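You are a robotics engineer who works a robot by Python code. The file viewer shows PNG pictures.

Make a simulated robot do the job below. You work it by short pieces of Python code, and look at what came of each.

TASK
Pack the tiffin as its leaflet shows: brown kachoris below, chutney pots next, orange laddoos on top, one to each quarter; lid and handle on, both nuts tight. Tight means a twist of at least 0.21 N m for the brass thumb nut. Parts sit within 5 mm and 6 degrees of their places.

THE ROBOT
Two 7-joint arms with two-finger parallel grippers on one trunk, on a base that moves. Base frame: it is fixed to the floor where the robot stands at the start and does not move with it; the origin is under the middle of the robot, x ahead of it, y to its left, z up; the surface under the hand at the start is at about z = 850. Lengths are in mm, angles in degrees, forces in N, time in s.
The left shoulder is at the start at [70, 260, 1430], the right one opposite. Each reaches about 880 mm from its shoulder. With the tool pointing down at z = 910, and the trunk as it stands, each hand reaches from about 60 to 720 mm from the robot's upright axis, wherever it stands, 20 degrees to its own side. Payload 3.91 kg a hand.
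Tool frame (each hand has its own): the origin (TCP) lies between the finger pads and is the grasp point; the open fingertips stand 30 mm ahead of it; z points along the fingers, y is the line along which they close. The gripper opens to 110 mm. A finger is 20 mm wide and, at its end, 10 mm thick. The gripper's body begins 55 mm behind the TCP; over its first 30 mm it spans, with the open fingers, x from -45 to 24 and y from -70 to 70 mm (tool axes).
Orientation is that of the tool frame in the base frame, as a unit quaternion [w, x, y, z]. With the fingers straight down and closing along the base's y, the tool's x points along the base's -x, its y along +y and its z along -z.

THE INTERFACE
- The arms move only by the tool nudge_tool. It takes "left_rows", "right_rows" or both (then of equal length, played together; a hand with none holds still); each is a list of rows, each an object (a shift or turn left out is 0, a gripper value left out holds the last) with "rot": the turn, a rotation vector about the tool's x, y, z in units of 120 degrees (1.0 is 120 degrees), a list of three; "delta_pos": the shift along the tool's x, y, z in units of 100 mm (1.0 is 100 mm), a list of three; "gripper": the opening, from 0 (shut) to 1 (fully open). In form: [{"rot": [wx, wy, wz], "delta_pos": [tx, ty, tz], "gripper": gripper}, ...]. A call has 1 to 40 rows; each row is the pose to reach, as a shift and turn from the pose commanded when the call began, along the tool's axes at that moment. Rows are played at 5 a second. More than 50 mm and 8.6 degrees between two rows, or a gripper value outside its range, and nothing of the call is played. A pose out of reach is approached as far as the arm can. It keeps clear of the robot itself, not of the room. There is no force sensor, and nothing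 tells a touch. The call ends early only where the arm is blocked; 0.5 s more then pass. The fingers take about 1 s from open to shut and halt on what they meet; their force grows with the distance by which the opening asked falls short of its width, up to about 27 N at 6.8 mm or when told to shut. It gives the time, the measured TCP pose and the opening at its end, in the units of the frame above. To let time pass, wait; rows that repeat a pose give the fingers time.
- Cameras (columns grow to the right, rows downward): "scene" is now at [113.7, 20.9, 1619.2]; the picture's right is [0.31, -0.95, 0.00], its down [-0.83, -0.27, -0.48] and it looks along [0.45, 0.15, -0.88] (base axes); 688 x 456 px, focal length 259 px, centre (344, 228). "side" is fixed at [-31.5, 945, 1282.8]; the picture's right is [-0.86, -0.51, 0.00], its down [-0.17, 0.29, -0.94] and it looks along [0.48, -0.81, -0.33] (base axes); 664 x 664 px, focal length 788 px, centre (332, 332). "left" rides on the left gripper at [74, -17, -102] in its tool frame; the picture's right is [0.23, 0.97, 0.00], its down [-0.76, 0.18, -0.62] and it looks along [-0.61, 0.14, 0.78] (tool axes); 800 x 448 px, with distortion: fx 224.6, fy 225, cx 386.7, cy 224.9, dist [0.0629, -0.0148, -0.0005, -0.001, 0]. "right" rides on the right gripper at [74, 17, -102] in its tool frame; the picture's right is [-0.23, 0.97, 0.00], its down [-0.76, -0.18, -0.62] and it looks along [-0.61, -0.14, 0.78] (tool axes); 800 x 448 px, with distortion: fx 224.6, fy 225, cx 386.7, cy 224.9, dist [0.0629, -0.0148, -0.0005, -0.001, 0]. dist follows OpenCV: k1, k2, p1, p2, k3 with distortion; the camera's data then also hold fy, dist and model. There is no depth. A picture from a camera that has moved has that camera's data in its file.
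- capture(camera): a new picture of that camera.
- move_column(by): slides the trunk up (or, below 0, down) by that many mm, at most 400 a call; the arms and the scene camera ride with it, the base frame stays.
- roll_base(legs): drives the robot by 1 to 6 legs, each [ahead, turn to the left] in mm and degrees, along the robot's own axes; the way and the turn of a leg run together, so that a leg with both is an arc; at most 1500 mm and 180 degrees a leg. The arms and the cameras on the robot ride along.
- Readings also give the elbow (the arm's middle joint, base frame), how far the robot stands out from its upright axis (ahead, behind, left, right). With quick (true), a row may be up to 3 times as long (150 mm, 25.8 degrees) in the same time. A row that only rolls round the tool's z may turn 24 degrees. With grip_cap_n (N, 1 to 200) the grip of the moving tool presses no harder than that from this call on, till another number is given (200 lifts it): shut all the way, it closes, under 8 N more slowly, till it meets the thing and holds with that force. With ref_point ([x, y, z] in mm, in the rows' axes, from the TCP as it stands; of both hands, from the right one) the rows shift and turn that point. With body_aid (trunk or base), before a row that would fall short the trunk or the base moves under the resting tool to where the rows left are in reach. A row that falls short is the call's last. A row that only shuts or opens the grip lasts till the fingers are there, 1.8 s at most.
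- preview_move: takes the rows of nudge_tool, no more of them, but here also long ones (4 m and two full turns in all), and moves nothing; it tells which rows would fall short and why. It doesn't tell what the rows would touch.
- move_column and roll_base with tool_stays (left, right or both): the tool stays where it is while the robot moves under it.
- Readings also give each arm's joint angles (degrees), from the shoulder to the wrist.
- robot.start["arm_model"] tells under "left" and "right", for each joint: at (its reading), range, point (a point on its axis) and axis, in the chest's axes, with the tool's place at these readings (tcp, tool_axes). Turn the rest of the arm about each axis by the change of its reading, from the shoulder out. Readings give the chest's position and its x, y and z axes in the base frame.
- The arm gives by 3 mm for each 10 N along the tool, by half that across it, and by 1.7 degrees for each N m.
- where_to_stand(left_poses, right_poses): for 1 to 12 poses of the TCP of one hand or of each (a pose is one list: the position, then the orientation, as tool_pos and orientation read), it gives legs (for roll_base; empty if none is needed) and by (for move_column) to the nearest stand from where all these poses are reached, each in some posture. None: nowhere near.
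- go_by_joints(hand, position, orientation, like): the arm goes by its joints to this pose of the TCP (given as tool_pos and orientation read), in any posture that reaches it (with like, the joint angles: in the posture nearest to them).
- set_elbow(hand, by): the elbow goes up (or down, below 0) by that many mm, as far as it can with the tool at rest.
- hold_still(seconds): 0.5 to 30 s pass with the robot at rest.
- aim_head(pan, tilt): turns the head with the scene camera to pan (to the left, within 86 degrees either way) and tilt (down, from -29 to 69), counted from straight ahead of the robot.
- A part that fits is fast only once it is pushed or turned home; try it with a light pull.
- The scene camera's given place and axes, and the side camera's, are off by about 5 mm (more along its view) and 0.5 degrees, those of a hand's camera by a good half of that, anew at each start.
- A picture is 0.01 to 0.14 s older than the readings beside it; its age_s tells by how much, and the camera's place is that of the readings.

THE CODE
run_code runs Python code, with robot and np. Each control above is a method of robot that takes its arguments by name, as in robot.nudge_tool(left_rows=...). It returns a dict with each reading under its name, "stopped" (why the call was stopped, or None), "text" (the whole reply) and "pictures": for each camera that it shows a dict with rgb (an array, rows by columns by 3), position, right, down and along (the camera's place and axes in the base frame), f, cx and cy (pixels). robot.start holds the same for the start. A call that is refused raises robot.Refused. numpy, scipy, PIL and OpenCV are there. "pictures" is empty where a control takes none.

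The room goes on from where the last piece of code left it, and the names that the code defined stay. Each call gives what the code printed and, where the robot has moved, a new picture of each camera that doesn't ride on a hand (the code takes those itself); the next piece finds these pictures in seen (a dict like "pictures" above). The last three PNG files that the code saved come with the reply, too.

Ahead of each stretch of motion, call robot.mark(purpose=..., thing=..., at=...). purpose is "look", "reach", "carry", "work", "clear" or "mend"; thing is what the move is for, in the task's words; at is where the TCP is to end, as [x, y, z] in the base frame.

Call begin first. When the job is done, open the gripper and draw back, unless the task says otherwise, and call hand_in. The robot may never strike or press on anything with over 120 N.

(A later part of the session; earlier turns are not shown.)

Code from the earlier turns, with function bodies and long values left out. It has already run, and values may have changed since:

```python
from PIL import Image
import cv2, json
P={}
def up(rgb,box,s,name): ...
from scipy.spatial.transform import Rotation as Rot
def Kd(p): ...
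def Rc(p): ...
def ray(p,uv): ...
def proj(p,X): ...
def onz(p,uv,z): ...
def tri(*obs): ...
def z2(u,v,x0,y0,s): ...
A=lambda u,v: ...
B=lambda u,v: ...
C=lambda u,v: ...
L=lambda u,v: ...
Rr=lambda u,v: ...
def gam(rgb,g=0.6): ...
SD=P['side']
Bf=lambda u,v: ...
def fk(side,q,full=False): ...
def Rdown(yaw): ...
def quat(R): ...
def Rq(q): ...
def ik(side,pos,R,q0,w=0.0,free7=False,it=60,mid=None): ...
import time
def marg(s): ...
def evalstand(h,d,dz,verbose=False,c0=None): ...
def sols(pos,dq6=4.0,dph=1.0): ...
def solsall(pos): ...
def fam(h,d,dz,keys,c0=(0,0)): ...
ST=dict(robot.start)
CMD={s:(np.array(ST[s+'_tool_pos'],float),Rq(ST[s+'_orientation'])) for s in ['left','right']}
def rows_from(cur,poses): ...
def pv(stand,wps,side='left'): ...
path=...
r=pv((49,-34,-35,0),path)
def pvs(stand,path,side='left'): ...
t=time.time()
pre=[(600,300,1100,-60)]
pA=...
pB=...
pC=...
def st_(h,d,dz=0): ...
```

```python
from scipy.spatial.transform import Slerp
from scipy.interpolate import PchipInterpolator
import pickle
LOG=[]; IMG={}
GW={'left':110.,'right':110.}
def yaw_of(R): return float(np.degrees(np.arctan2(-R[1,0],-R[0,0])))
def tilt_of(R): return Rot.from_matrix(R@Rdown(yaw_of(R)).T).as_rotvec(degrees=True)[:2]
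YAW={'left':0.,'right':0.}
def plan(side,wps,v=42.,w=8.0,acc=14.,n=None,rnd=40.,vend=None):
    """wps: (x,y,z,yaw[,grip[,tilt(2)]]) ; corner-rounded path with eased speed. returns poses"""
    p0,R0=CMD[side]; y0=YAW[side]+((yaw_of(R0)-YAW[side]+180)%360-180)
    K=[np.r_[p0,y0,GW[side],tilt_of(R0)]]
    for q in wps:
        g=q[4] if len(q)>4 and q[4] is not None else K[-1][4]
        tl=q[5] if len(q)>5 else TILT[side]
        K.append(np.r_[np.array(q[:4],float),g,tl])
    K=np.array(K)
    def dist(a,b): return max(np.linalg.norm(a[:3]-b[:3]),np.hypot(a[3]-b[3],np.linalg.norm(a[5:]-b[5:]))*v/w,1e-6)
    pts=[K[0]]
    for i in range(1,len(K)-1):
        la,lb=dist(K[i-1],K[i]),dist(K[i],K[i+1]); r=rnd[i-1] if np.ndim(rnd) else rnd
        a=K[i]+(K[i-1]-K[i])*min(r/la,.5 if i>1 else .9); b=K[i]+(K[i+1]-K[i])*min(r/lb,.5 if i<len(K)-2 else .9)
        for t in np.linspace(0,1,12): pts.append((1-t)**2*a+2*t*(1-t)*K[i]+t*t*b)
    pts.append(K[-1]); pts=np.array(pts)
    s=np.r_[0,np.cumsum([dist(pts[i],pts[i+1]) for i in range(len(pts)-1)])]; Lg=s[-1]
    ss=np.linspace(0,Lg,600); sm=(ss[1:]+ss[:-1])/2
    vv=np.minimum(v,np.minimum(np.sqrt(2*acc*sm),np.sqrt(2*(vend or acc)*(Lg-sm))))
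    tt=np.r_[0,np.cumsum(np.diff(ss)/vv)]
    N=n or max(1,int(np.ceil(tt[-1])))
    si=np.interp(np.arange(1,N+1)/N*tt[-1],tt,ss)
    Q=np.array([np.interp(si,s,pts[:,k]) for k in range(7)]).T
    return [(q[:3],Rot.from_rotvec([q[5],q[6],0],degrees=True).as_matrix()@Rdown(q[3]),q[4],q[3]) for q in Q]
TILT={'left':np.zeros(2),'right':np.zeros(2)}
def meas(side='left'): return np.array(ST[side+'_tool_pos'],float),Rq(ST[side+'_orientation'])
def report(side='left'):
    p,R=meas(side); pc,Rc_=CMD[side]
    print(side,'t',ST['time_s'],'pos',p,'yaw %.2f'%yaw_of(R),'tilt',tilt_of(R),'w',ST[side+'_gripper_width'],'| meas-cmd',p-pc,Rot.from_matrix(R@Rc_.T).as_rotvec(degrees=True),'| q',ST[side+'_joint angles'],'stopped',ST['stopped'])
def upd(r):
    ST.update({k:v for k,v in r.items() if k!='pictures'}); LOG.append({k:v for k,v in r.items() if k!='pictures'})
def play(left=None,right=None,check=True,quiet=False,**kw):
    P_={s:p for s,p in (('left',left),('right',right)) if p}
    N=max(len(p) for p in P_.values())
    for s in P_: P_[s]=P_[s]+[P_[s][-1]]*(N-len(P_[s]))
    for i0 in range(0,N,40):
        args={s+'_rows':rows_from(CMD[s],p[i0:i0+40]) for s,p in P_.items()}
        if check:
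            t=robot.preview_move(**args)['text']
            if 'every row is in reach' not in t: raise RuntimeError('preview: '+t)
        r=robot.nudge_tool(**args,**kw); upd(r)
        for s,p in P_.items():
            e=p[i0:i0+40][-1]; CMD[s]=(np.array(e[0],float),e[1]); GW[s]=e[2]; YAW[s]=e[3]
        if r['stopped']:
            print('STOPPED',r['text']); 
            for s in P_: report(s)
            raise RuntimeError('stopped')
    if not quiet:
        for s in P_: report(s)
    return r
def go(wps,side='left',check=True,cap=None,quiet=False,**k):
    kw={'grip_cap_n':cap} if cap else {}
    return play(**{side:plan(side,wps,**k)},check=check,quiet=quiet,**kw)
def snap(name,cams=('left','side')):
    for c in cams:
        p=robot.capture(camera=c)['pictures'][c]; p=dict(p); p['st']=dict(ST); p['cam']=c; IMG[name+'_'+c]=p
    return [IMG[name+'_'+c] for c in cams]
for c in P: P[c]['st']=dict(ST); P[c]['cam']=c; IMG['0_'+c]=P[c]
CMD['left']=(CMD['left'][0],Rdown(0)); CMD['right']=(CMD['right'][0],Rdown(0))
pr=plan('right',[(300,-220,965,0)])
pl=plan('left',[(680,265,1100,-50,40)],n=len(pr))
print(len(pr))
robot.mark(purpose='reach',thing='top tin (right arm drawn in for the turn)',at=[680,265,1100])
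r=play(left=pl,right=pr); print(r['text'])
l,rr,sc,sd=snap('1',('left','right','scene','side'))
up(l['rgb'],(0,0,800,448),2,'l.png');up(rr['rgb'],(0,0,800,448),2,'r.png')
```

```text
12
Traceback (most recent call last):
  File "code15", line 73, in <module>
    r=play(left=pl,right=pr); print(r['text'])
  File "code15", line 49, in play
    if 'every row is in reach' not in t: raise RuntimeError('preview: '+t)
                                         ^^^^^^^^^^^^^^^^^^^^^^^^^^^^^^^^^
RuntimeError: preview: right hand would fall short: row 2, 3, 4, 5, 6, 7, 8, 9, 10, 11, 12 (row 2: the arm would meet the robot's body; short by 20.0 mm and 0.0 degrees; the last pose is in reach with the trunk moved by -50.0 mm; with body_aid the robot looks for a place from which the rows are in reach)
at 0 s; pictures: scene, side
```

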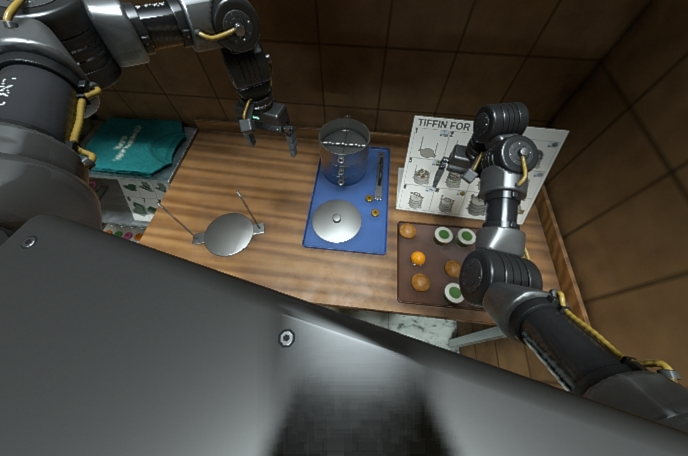

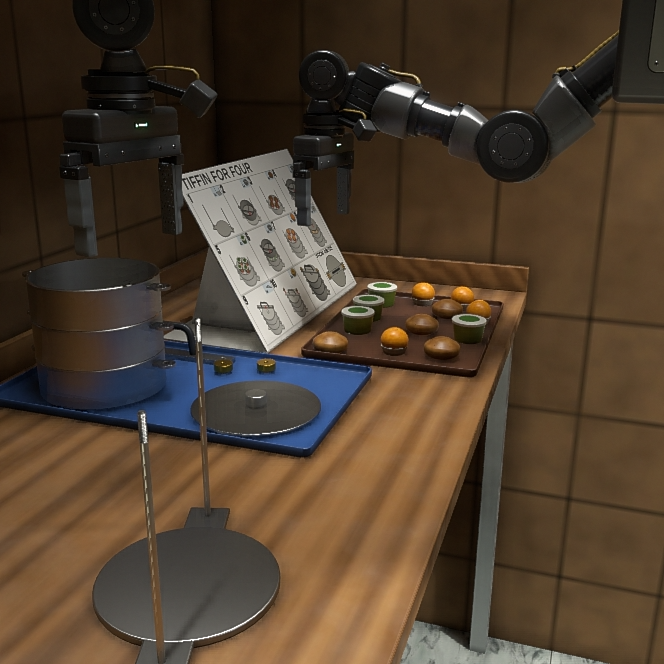

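```python
def pvw(side,wps,**k):
    p=plan(side,wps,**k)
    return len(p),robot.preview_move(**{side+'_rows':rows_from(CMD[side],p[:40])})['text'][:200]
for wps in [[(560,-260,1020,0),(300,-260,965,0)],[(560,-260,1020,0),(280,-280,965,0)],[(520,-290,1000,0),(250,-300,965,0)],[(300,-300,965,0)],[(560,-260,1020,0),(300,-220,965,0)],[(560,-260,1020,0),(330,-200,1000,0)]]:
    print(wps,pvw('right',wps,rnd=100))
print(pvw('left',[(680,265,1100,-50,40)]))
for uv in [(415,622),(470,632),(560,648),(640,662)]: print(onz(SD,uv,0))
up(gam(SD['rgb']),(400,560,664,664),4,'a.png')
```

```text
[(560, -260, 1020, 0), (300, -260, 965, 0)] (13, "right hand would fall short: row 2, 3, 4, 5, 6, 7, 8, 9, 10, 11, 12, 13 (row 2: the arm would meet the robot's body; short by 20.0 mm and 0.0 degrees; the last pose is in reach with the trunk moved by")
[(560, -260, 1020, 0), (280, -280, 965, 0)] (13, "right hand would fall short: row 2, 3, 4, 5, 6, 7, 8, 9, 10, 11, 12, 13 (row 2: the arm would meet the robot's body; short by 16.0 mm and 0.0 degrees; another posture of the arm reaches the last pose;")
[(520, -290, 1000, 0), (250, -300, 965, 0)] (14, "right hand would fall short: row 2, 3, 4, 5, 6, 7, 8, 9, 10, 11, 12, 13, 14 (row 2: the arm would meet the robot's body; short by 19.0 mm and 0.0 degrees; another posture of the arm reaches the last p")
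[(300, -300, 965, 0)] (12, 'right hand would fall short: row 2, 3, 4, 5, 6, 7, 8, 9, 10, 11, 12 (row 2: joint 6 at its end (1 is at the shoulder); short by 23.0 mm and 0.0 degrees; another posture of the arm reaches the last pos')
[(560, -260, 1020, 0), (300, -220, 965, 0)] (13, "right hand would fall short: row 2, 3, 4, 5, 6, 7, 8, 9, 10, 11, 12, 13 (row 2: the arm would meet the robot's body; short by 20.0 mm and 0.0 degrees; the last pose is in reach with the trunk moved by")
[(560, -260, 1020, 0), (330, -200, 1000, 0)] (12, "right hand would fall short: row 2, 3, 4, 5, 6, 7, 8, 9, 10, 11, 12 (row 2: the arm would meet the robot's body; short by 20.0 mm and 0.0 degrees; another posture of the arm reaches the last pose; wit")
(10, 'every row is in reach')
[ 590.91 -486.12    0.  ]
[ 464.94 -520.98    0.  ]
[ 268.27 -576.65    0.  ]
[ 102.28 -624.39    0.  ]
at 0 s; pictures: scene, side, a.png
```

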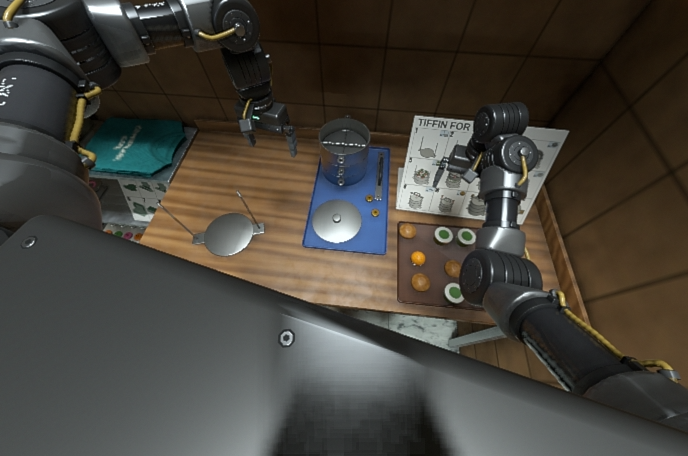

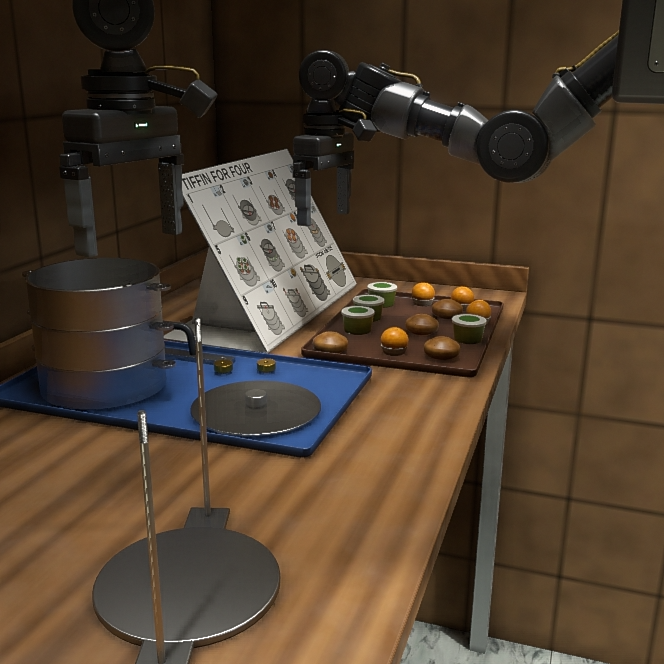

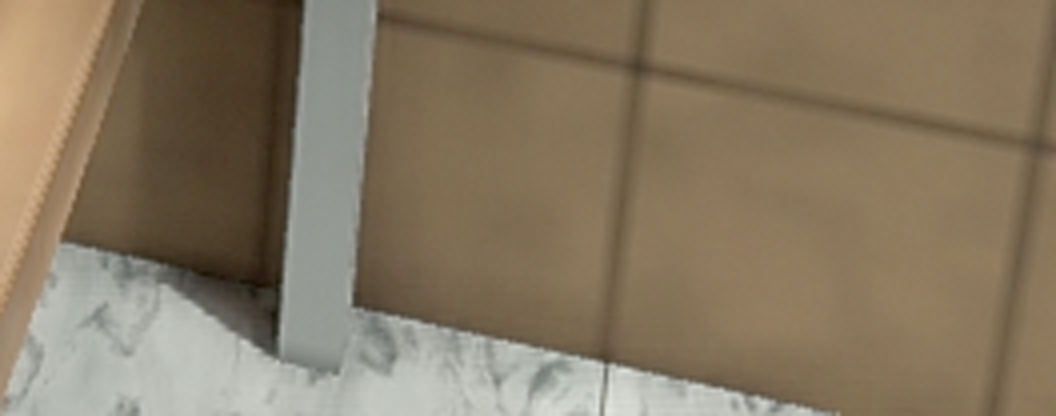

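```python
q0=np.array(ST['right_joint angles'])
Rb=Rot.from_euler('z',-44,degrees=True).as_matrix()
for qe in [(-20,5,-10,125,0,-85,0),(-25,8,-15,125,0,-75,0)]:
    qe=np.array(qe,float)
    for t in np.linspace(0,1,6):
        p,R,pts,_=fk('right',q0+(qe-q0)*t,True); p=p+[0,0,1430]
        print(p,tilt_of(R),round(yaw_of(R)),'elbow',pts[3]+[0,0,1430])
    print('world',Rb@p+[47,-45,0],Rb@pts[3]+[47,-45,1430])
    wps=[(p[0],p[1],p[2],yaw_of(R),None,tilt_of(R))]
    print(pvw('right',wps))
for wps in [[(330,-240,980,0,None,(0,-30))],[(590,-170,1060,0,None,(0,-10)),(330,-240,980,0,None,(0,-25))],[(590,-170,1060,0,None,(0,-10)),(300,-230,960,0,None,(0,-20))]]:
    print(pvw('right',wps,rnd=80))
```

```text
[ 618.84 -129.21 1070.68] [ 0.06 -0.05] 0 elbow [ 331.   -185.23 1165.  ]
[ 577.15 -154.8  1010.35] [ 1.3  -3.56] 0 elbow [ 272.02 -205.55 1113.44]
[ 524.44 -178.02  964.82] [ 1.59 -7.41] 1 elbow [ 202.61 -226.04 1076.03]
[ 463.92 -197.13  936.19] [  1.53 -11.4 ] 4 elbow [ 126.35 -246.64 1054.84]
[ 399.16 -210.97  925.56] [  1.73 -15.41] 7 elbow [  47.22 -267.29 1051.07]
[ 333.81 -219.24  933.11] [  2.64 -19.32] 12 elbow [ -30.65 -287.92 1064.88]
world [ 134.83 -434.6   933.11] [-175.06 -230.82 1064.88]
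(11, "right hand would fall short: row 2, 3, 4, 5, 6, 7, 8, 9, 10, 11 (row 2: the arm would meet the robot's body; short by 18.0 mm and 1.0 degrees; another posture of the arm reaches the last pose; with bo")
[ 618.84 -129.21 1070.68] [ 0.06 -0.05] 0 elbow [ 331.   -185.23 1165.  ]
[ 575.82 -154.44 1001.36] [ 1.07 -4.56] 1 elbow [ 266.64 -208.94 1109.51]
[ 519.29 -175.1   949.68] [ 1.36 -9.33] 3 elbow [ 190.2  -232.87 1071.02]
[ 453.13 -188.97  918.18] [  1.89 -14.13] 7 elbow [ 106.41 -256.92 1052.14]
[ 381.63 -195.02  908.19] [  3.42 -18.75] 12 elbow [  20.55 -281.   1054.1 ]
[ 309.35 -193.94  920.04] [  6.35 -23.01] 17 elbow [ -61.96 -305.03 1076.7 ]
world [ 134.81 -399.4   920.04] [-209.46 -221.38 1076.7 ]
(12, "right hand would fall short: row 2, 3, 4, 5, 6, 7, 8, 9, 10, 11, 12 (row 2: the arm would meet the robot's body; short by 17.0 mm and 1.0 degrees; another posture of the arm reaches the last pose; wit")
(11, "right hand would fall short: row 2, 3, 4, 5, 6, 7, 8, 9, 10, 11 (row 2: the arm would meet the robot's body; short by 16.0 mm and 2.0 degrees; another posture of the arm reaches the last pose; with bo")
(11, "right hand would fall short: row 4, 5, 6, 7, 8, 9, 10, 11 (row 4: the arm would meet the robot's body; short by 8.0 mm and 1.0 degrees; another posture of the arm reaches the last pose; with body_aid ")
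(12, "right hand would fall short: row 4, 5, 6, 7, 8, 9, 10, 11, 12 (row 4: the arm would meet the robot's body; short by 17.0 mm and 1.0 degrees; another posture of the arm reaches the last pose; with body")
at 0 s; pictures: scene, side
```

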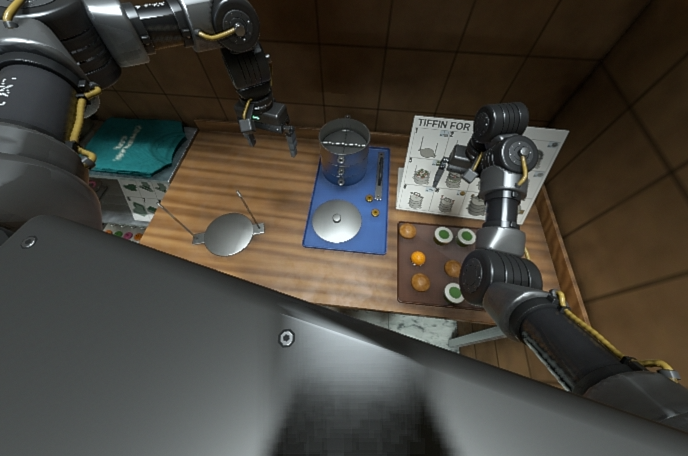

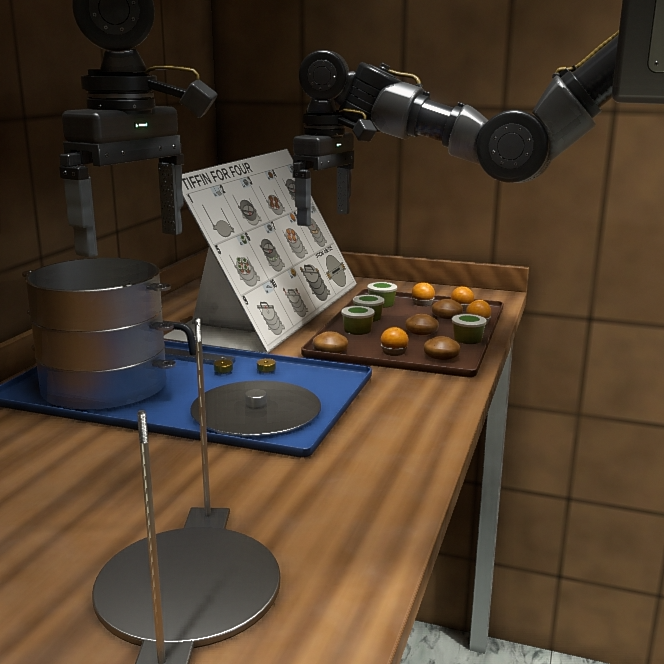

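```python
for wps in [[(600,-280,1060,0,None,(0,-10)),(310,-240,980,0,None,(0,-25))],
            [(600,-330,1060,0,None,(0,-15)),(380,-330,1000,0,None,(0,-25)),(300,-240,980,0,None,(0,-20))],
            [(600,-220,1050,0,None,(10,-10)),(310,-220,980,0,None,(25,-20))],
            [(600,-220,1050,0,None,(20,-10)),(310,-200,980,0,None,(30,-15))],
            [(590,-150,1050,0,None,(15,-5)),(310,-200,980,0,None,(35,-10))],
            [(300,-200,990,0,None,(35,-10))],
            ]:
    print(wps,pvw('right',wps,rnd=100))
```

```text
[(600, -280, 1060, 0, None, (0, -10)), (310, -240, 980, 0, None, (0, -25))] (13, "right hand would fall short: row 3, 4, 5, 6, 7, 8, 9, 10, 11, 12, 13 (row 3: the arm would meet the robot's body; short by 32.0 mm and 2.0 degrees; another posture of the arm reaches the last pose; wi")
[(600, -330, 1060, 0, None, (0, -15)), (380, -330, 1000, 0, None, (0, -25)), (300, -240, 980, 0, None, (0, -20))] (15, "right hand would fall short: row 3, 4, 5, 6, 7, 8, 9, 10, 11, 12, 13, 14, 15 (row 3: the arm would meet the robot's body; short by 22.0 mm and 2.0 degrees; another posture of the arm reaches the last ")
[(600, -220, 1050, 0, None, (10, -10)), (310, -220, 980, 0, None, (25, -20))] (12, "right hand would fall short: row 3, 4, 5, 6, 7, 8, 9, 10, 11, 12 (row 3: the arm would meet the robot's body; short by 31.0 mm and 5.0 degrees; another posture of the arm reaches the last pose; with b")
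[(600, -220, 1050, 0, None, (20, -10)), (310, -200, 980, 0, None, (30, -15))] (12, "right hand would fall short: row 2, 3, 4, 5, 6, 7, 8, 9, 10, 11, 12 (row 2: the arm would meet the robot's body; short by 16.0 mm and 4.0 degrees; another posture of the arm reaches the last pose; wit")
[(590, -150, 1050, 0, None, (15, -5)), (310, -200, 980, 0, None, (35, -10))] (12, "right hand would fall short: row 2, 3, 4, 5, 6, 7, 8, 9, 10, 11, 12 (row 2: the arm would meet the robot's body; short by 11.0 mm and 4.0 degrees; another posture of the arm reaches the last pose; wit")
[(300, -200, 990, 0, None, (35, -10))] (11, "right hand would fall short: row 2, 3, 4, 5, 6, 7, 8, 9, 10, 11 (row 2: the arm would meet the robot's body; short by 24.0 mm and 3.0 degrees; another posture of the arm reaches the last pose; with bo")
at 0 s; pictures: scene, side
```

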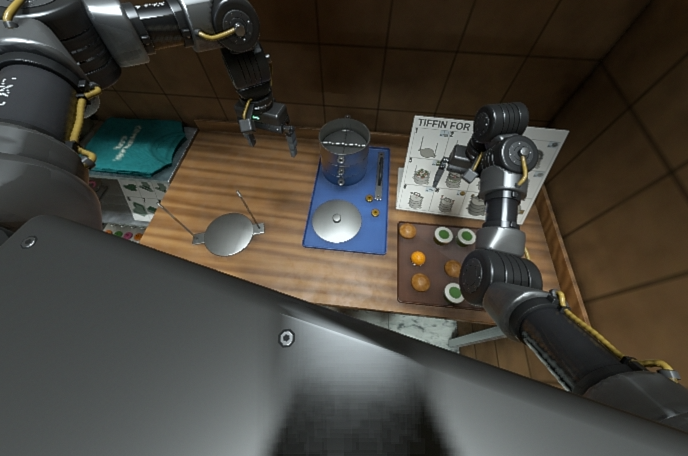

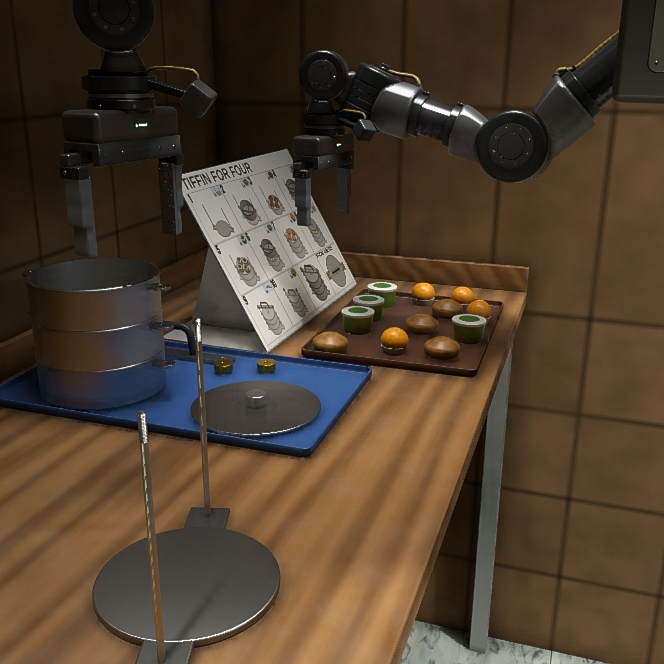

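```python
for qe in [(-15,10,-20,135,0,-92,0),(-12,12,-25,135,0,-100,0)]:
    qe=np.array(qe,float)
    for t in np.linspace(0,1,6):
        p,R,pts,_=fk('right',q0+(qe-q0)*t,True); p=p+[0,0,1430]
        print(p,tilt_of(R),round(yaw_of(R)),'elbow',pts[3]+[0,0,1430])
    print('world',Rb@p+[47,-45,0],Rb@pts[3]+[47,-45,1430])
```

```text
[ 618.84 -129.21 1070.68] [ 0.06 -0.05] 0 elbow [ 331.   -185.23 1165.  ]
[ 583.01 -158.6  1028.72] [-0.66 -5.49] 1 elbow [ 277.81 -211.02 1116.31]
[ 535.5  -178.59  999.94] [ -1.27 -10.97] 5 elbow [ 214.9  -237.07 1079.97]
[ 478.58 -188.09  985.66] [ -0.72 -16.27] 10 elbow [ 145.4  -263.25 1057.98]
[ 414.58 -187.89  986.91] [  1.72 -21.06] 17 elbow [  72.86 -289.46 1051.47]
[ 346.32 -180.7  1004.76] [  6.31 -24.99] 24 elbow [   0.97 -315.57 1060.71]
world [ 170.6  -415.56 1004.76] [-171.52 -272.68 1060.71]
[ 618.84 -129.21 1070.68] [ 0.06 -0.05] 0 elbow [ 331.   -185.23 1165.  ]
[ 581.93 -160.36 1033.29] [-2.03 -4.74] 2 elbow [ 281.17 -213.11 1118.24]
[ 532.93 -179.41 1006.77] [-3.48 -9.33] 7 elbow [ 222.1  -241.28 1082.79]
[ 473.65 -186.29  992.  ] [ -3.3 -13.6] 13 elbow [ 156.65 -269.61 1060.54]
[ 405.82 -182.92  990.2 ] [ -0.84 -17.11] 21 elbow [  88.05 -297.95 1052.65]
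[ 331.89 -172.93 1003.18] [  4.08 -19.35] 29 elbow [  19.72 -326.16 1059.44]
world [ 165.62 -399.95 1003.18] [-165.39 -293.32 1059.44]
at 0 s; pictures: none, as the robot has not moved
```

```python
qe=np.array((-15,12,-22,134,0,-96,0),float)
p,R=fk('right',qe); p=p+[0,0,1430]; print(p,Rb@p+[47,-45,0])
robot.mark(purpose='clear',thing='right arm, tucked in so the robot can turn beside the wall',at=[float(v) for v in p])
r=robot.go_by_joints(hand='right',position=[float(v) for v in p],orientation=quat(R),like=[float(v) for v in qe]); upd(r); print(r['text'])
CMD['right']=meas('right')
robot.mark(purpose='reach',thing='top tin',at=[680,265,1100])
go([(680,265,1100,-50,40)])
l,rr,sc,sd=snap('1',('left','right','scene','side'))
up(l['rgb'],(0,0,800,448),2,'l.png');up(rr['rgb'],(0,0,800,448),2,'r.png')
```

```text
[ 328.26 -186.29  989.66] [ 153.72 -407.03  989.66]
time_s: 2.4
left_tool_pos: [545.9, 370.0, 1133.5]
left_orientation: [0.0, -0.001, 1.0, 0.0]
left_gripper_width: 109.8
left_joint angles: [90.2, 45.3, -96.5, 89.3, -83.6, 0.2, 134.1]
left_elbow: [356.8, 505.2, 1428.1]
right_tool_pos: [326.8, -186.9, 988.6]
right_orientation: [0.174, -0.216, 0.961, -0.007]
right_gripper_width: 110.2
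right_joint angles: [-15.1, 11.8, -21.8, 134.1, 0.3, -96.2, -0.7]
right_elbow: [1.1, -327.5, 1062.7]
trunk travel left (down, up): [-940.0, 0.0]
robot x, y, heading: [1.3, 1.3, 0.2]
stands out: [601.0, 284.0, 581.0, 394.0]
chest position: [0.3, -0.1, 1430.1]
chest axes: [[1.0, 0.0, -0.0002], [0.0, 1.0, 0.0], [0.0002, 0.0, 1.0]]
head pan, tilt: [18.1, 61.4]
left t 5.2 pos [ 681.1  263.4 1102.4] yaw -49.80 tilt [0. 0.] w 40.5 | meas-cmd [ 1.1 -1.6  2.4] [0.  0.  0.2] | q [92.5, 10.8, -126.1, 42.8, -65.9, 27.2, 77.1] stopped None
at 5 s; pictures: scene, side, l.png, r.png
```

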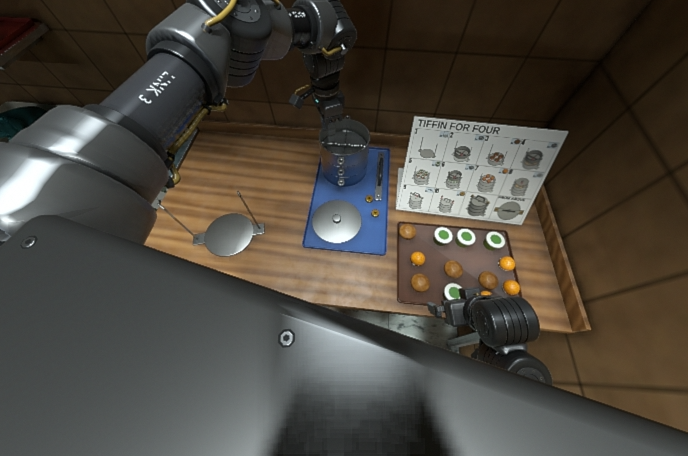

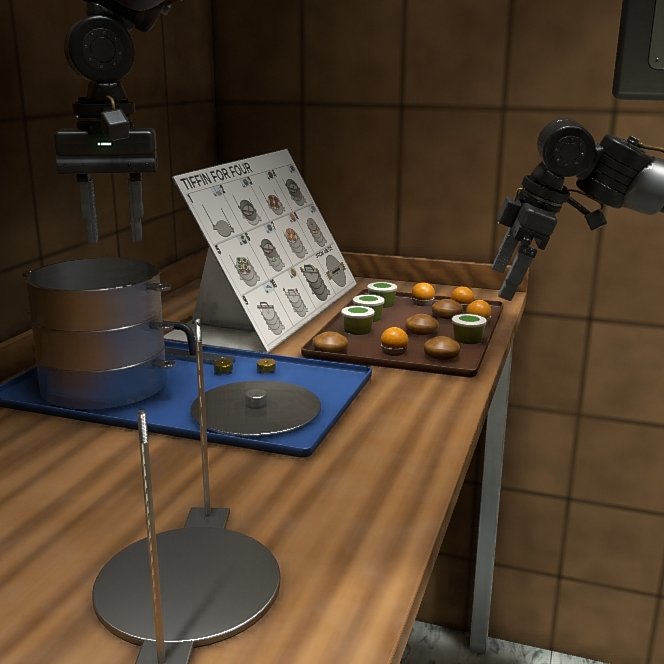

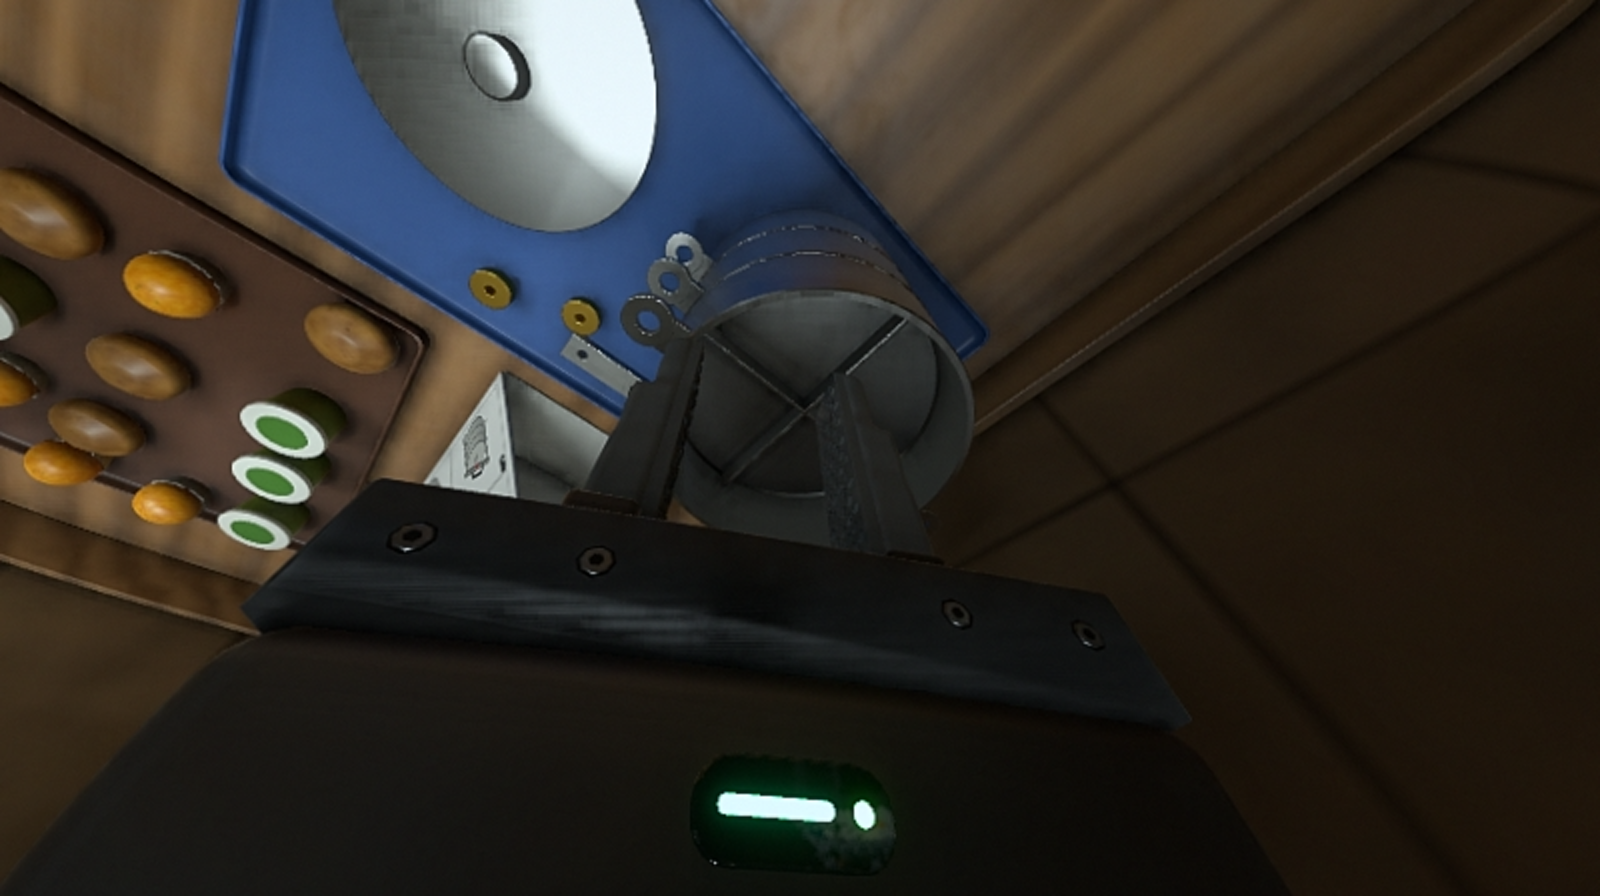

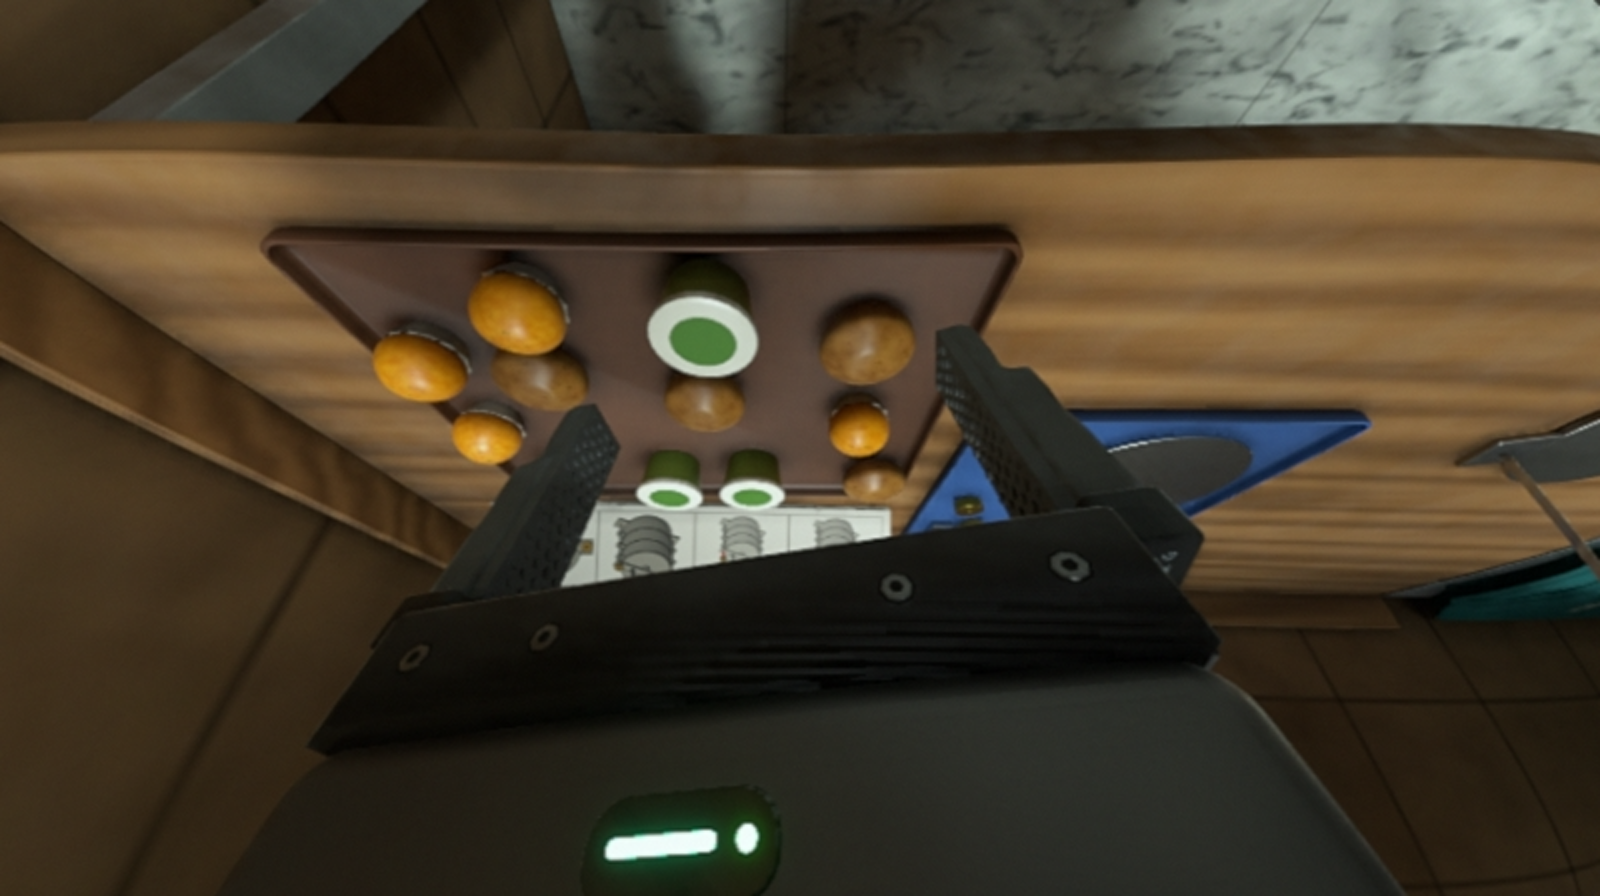

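```python
robot.mark(purpose='reach',thing='top tin (stand from which food and tiffin are both in reach)',at=[681,263,1102])
r=robot.roll_base(legs=[[0,-44],[65,0]],tool_stays='left'); upd(r); print(r['text'])
report()
l,rr,sc,sd=snap('2',('left','right','scene','side'))
up(l['rgb'],(0,0,800,448),2,'l.png');up(rr['rgb'],(0,0,800,448),2,'r.png')
```

```text
time_s: 13.4
left_tool_pos: [680.8, 263.4, 1102.3]
left_orientation: [0.001, 0.424, 0.906, -0.001]
left_gripper_width: 40.5
left_joint angles: [109.7, 105.0, -116.0, 101.8, -84.0, -6.3, 81.5]
left_elbow: [494.1, 403.8, 1394.0]
right_tool_pos: [151.8, -407.2, 987.9]
right_orientation: [0.159, 0.163, 0.971, -0.071]
right_gripper_width: 110.2
right_joint angles: [-15.2, 12.0, -21.9, 133.6, 0.1, -95.6, 0.0]
right_elbow: [-183.5, -280.5, 1066.6]
trunk travel left (down, up): [-943.0, -3.0]
robot x, y, heading: [46.5, -43.8, -44.0]
stands out: [373.0, 284.0, 721.0, 395.0]
chest position: [47.2, -45.1, 1432.6]
chest axes: [[0.7166, -0.6975, -0.0005], [0.6975, 0.7166, -0.0003], [0.0006, -0.0001, 1.0]]
head pan, tilt: [18.1, 61.4]
left t 13.4 pos [ 680.8  263.4 1102.3] yaw -50.16 tilt [-0.15 -0.06] w 40.5 | meas-cmd [ 0.8 -1.6  2.3] [-0.15 -0.06 -0.16] | q [109.7, 105.0, -116.0, 101.8, -84.0, -6.3, 81.5] stopped None
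at 13 s; pictures: scene, side, l.png, r.png
```

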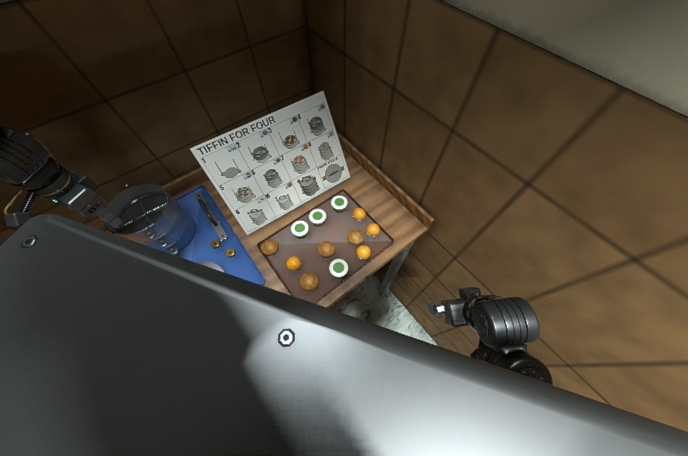

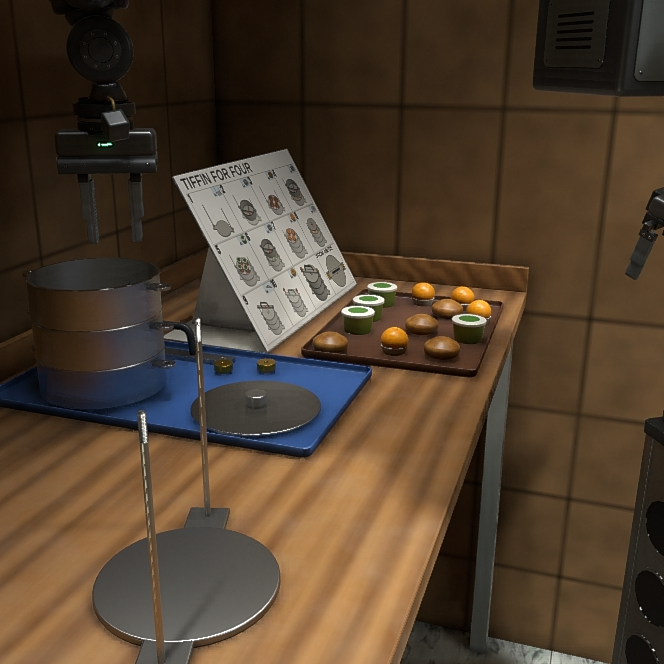

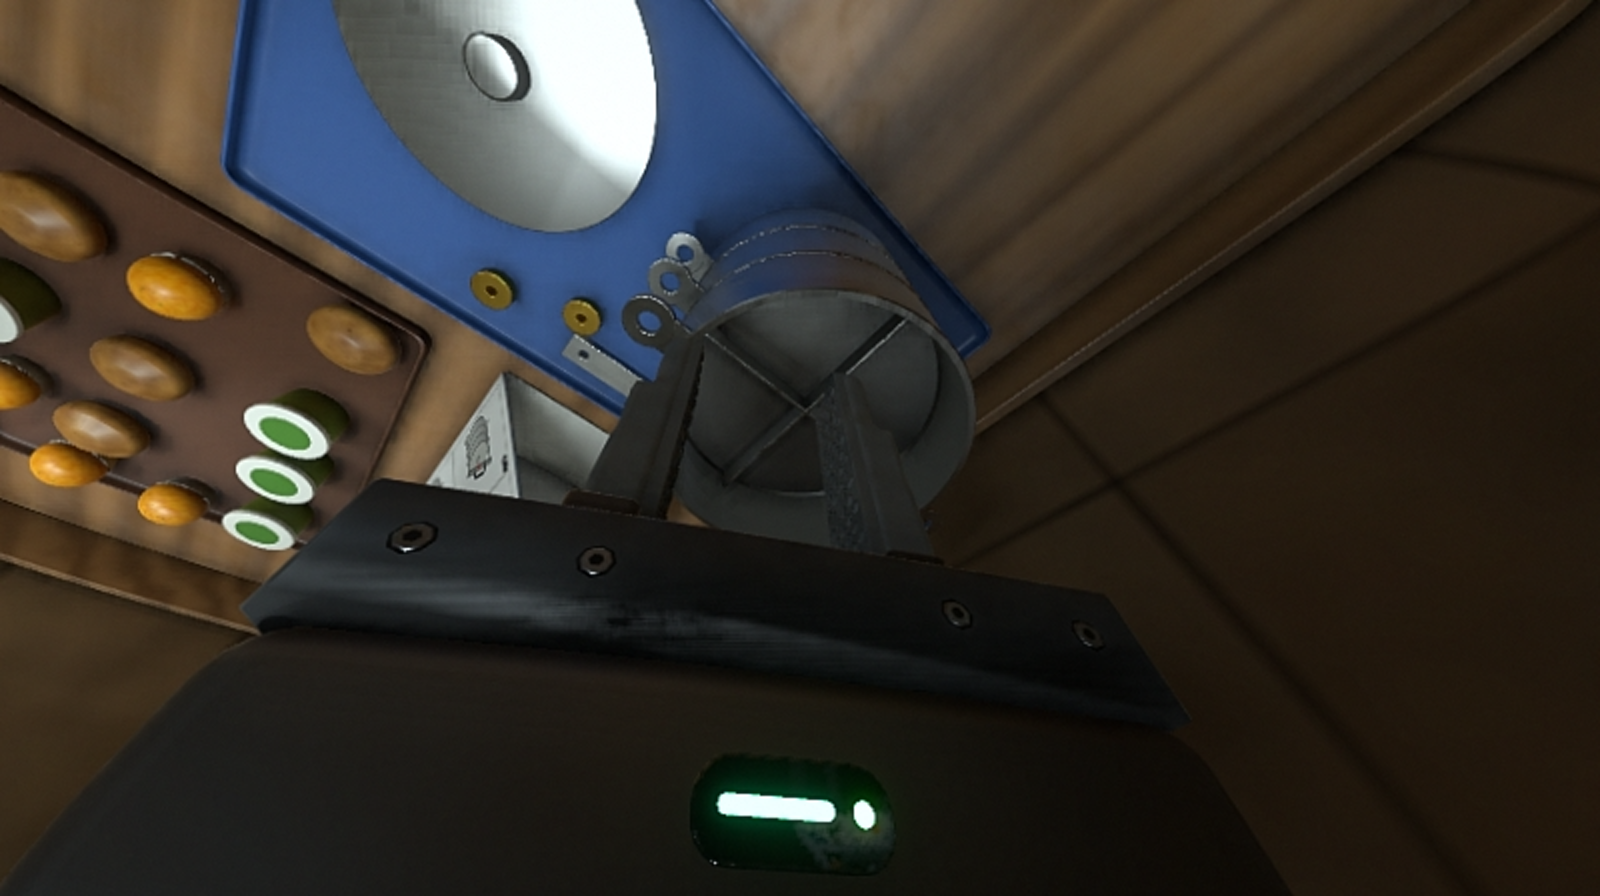

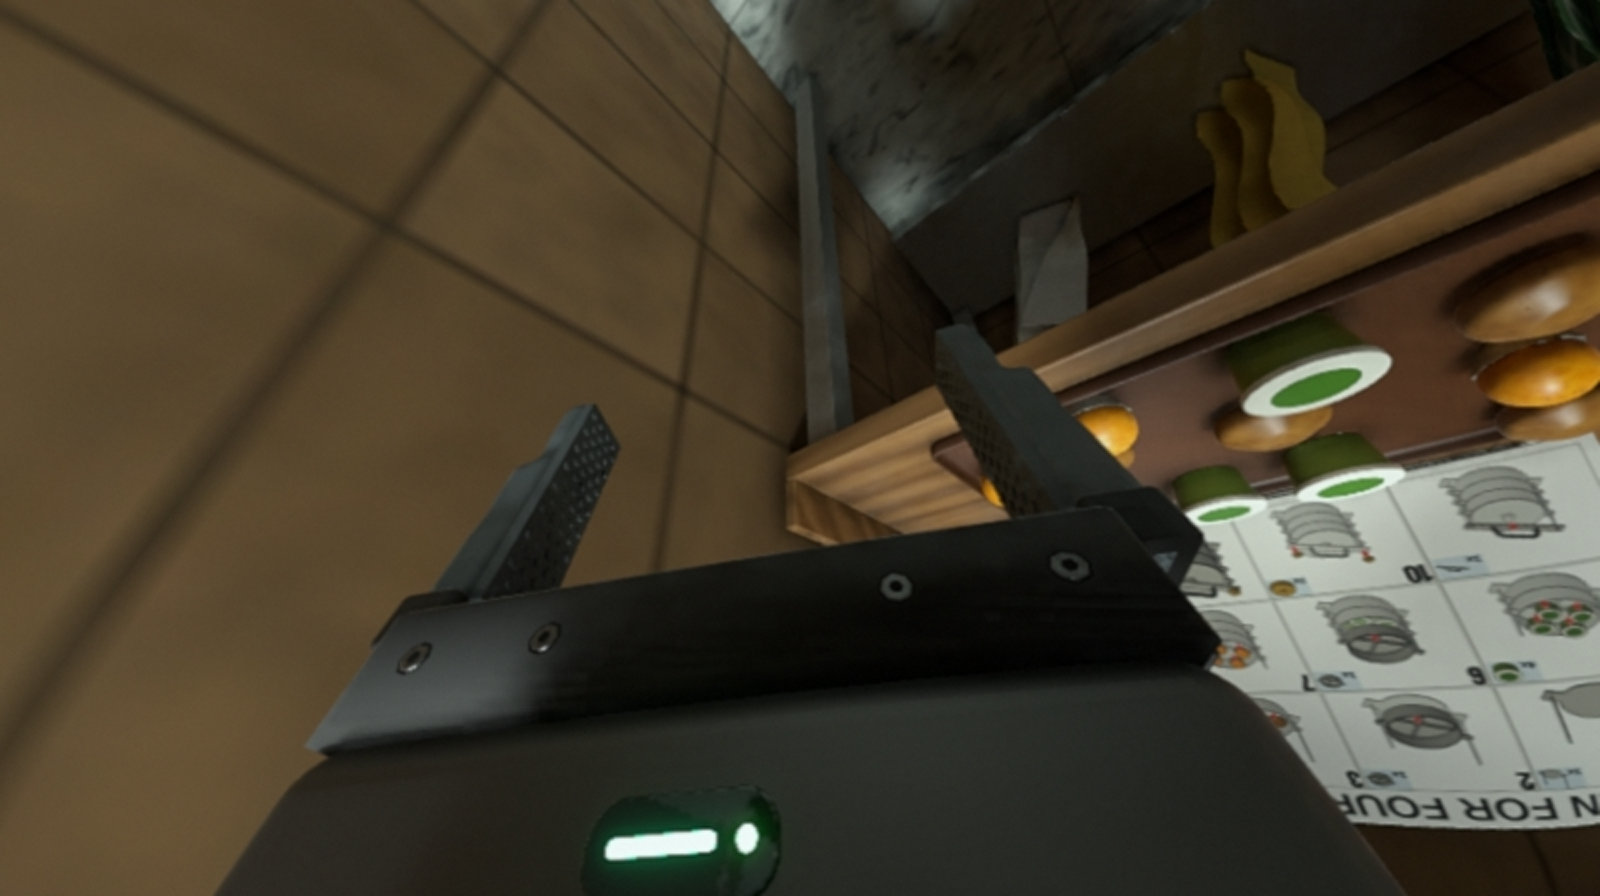

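```python
def tool2w(p,X,side='left'):
    st=p['st']; return np.array(st[side+'_tool_pos'])+np.atleast_2d(X)@Rq(st[side+'_orientation']).T
def zoom(p,box,s,pts=None,curves=None,g=0.7,grid=None):
    x0,y0,x1,y1=[int(v) for v in box]
    src=np.pad(p['rgb'],((200,200),(200,200),(0,0)))[y0+200:y1+200,x0+200:x1+200]
    im=cv2.resize(gam(src,g),None,fx=s,fy=s,interpolation=cv2.INTER_CUBIC)
    f=lambda uv:(np.atleast_2d(uv)-[x0,y0]+.5)*s-.5
    if grid:
        for u in range((x0//grid+1)*grid,x1,grid):
            a=int(f([u,0])[0,0]); cv2.line(im,(a,0),(a,8),(255,255,0),1); cv2.putText(im,str(u),(a-12,20),0,.4,(255,255,0),1)
        for v in range((y0//grid+1)*grid,y1,grid):
            a=int(f([0,v])[0,1]); cv2.line(im,(0,a),(8,a),(255,255,0),1); cv2.putText(im,str(v),(10,a+4),0,.4,(255,255,0),1)
    if pts is not None:
        for q in f(pts):
            if np.abs(q).max()<1e4: cv2.drawMarker(im,(int(round(q[0])),int(round(q[1]))),(255,0,0),cv2.MARKER_CROSS,9,1)
    for c in curves or []:
        for q in f(c):
            if np.abs(q).max()<1e4: cv2.circle(im,(int(round(q[0])),int(round(q[1]))),1,(255,0,0),-1)
    return im
def save(im,name): Image.fromarray(im).save(name)
def fingers(w): return np.array([[sx*10,sy*(w/2+t),30] for sx in (1,-1) for sy in (1,-1) for t in (0,10)])
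p=IMG['0_left'];a=zoom(p,(240,140,320,210),9,proj(p,tool2w(p,fingers(110))),g=.5);b=zoom(p,(430,180,510,250),9,proj(p,tool2w(p,fingers(110))),g=.5)
save(np.hstack([a,b]),'a.png')
p=IMG['2_left'];save(zoom(p,(220,100,500,280),5,proj(p,tool2w(p,fingers(40.5))),g=.5),'b.png')
p=IMG['2_side'];save(zoom(p,(40,90,180,260),7,proj(p,tool2w(p,fingers(40.5))),g=.5),'c.png')
```

```text
at 13 s; pictures: a.png, b.png, c.png
```

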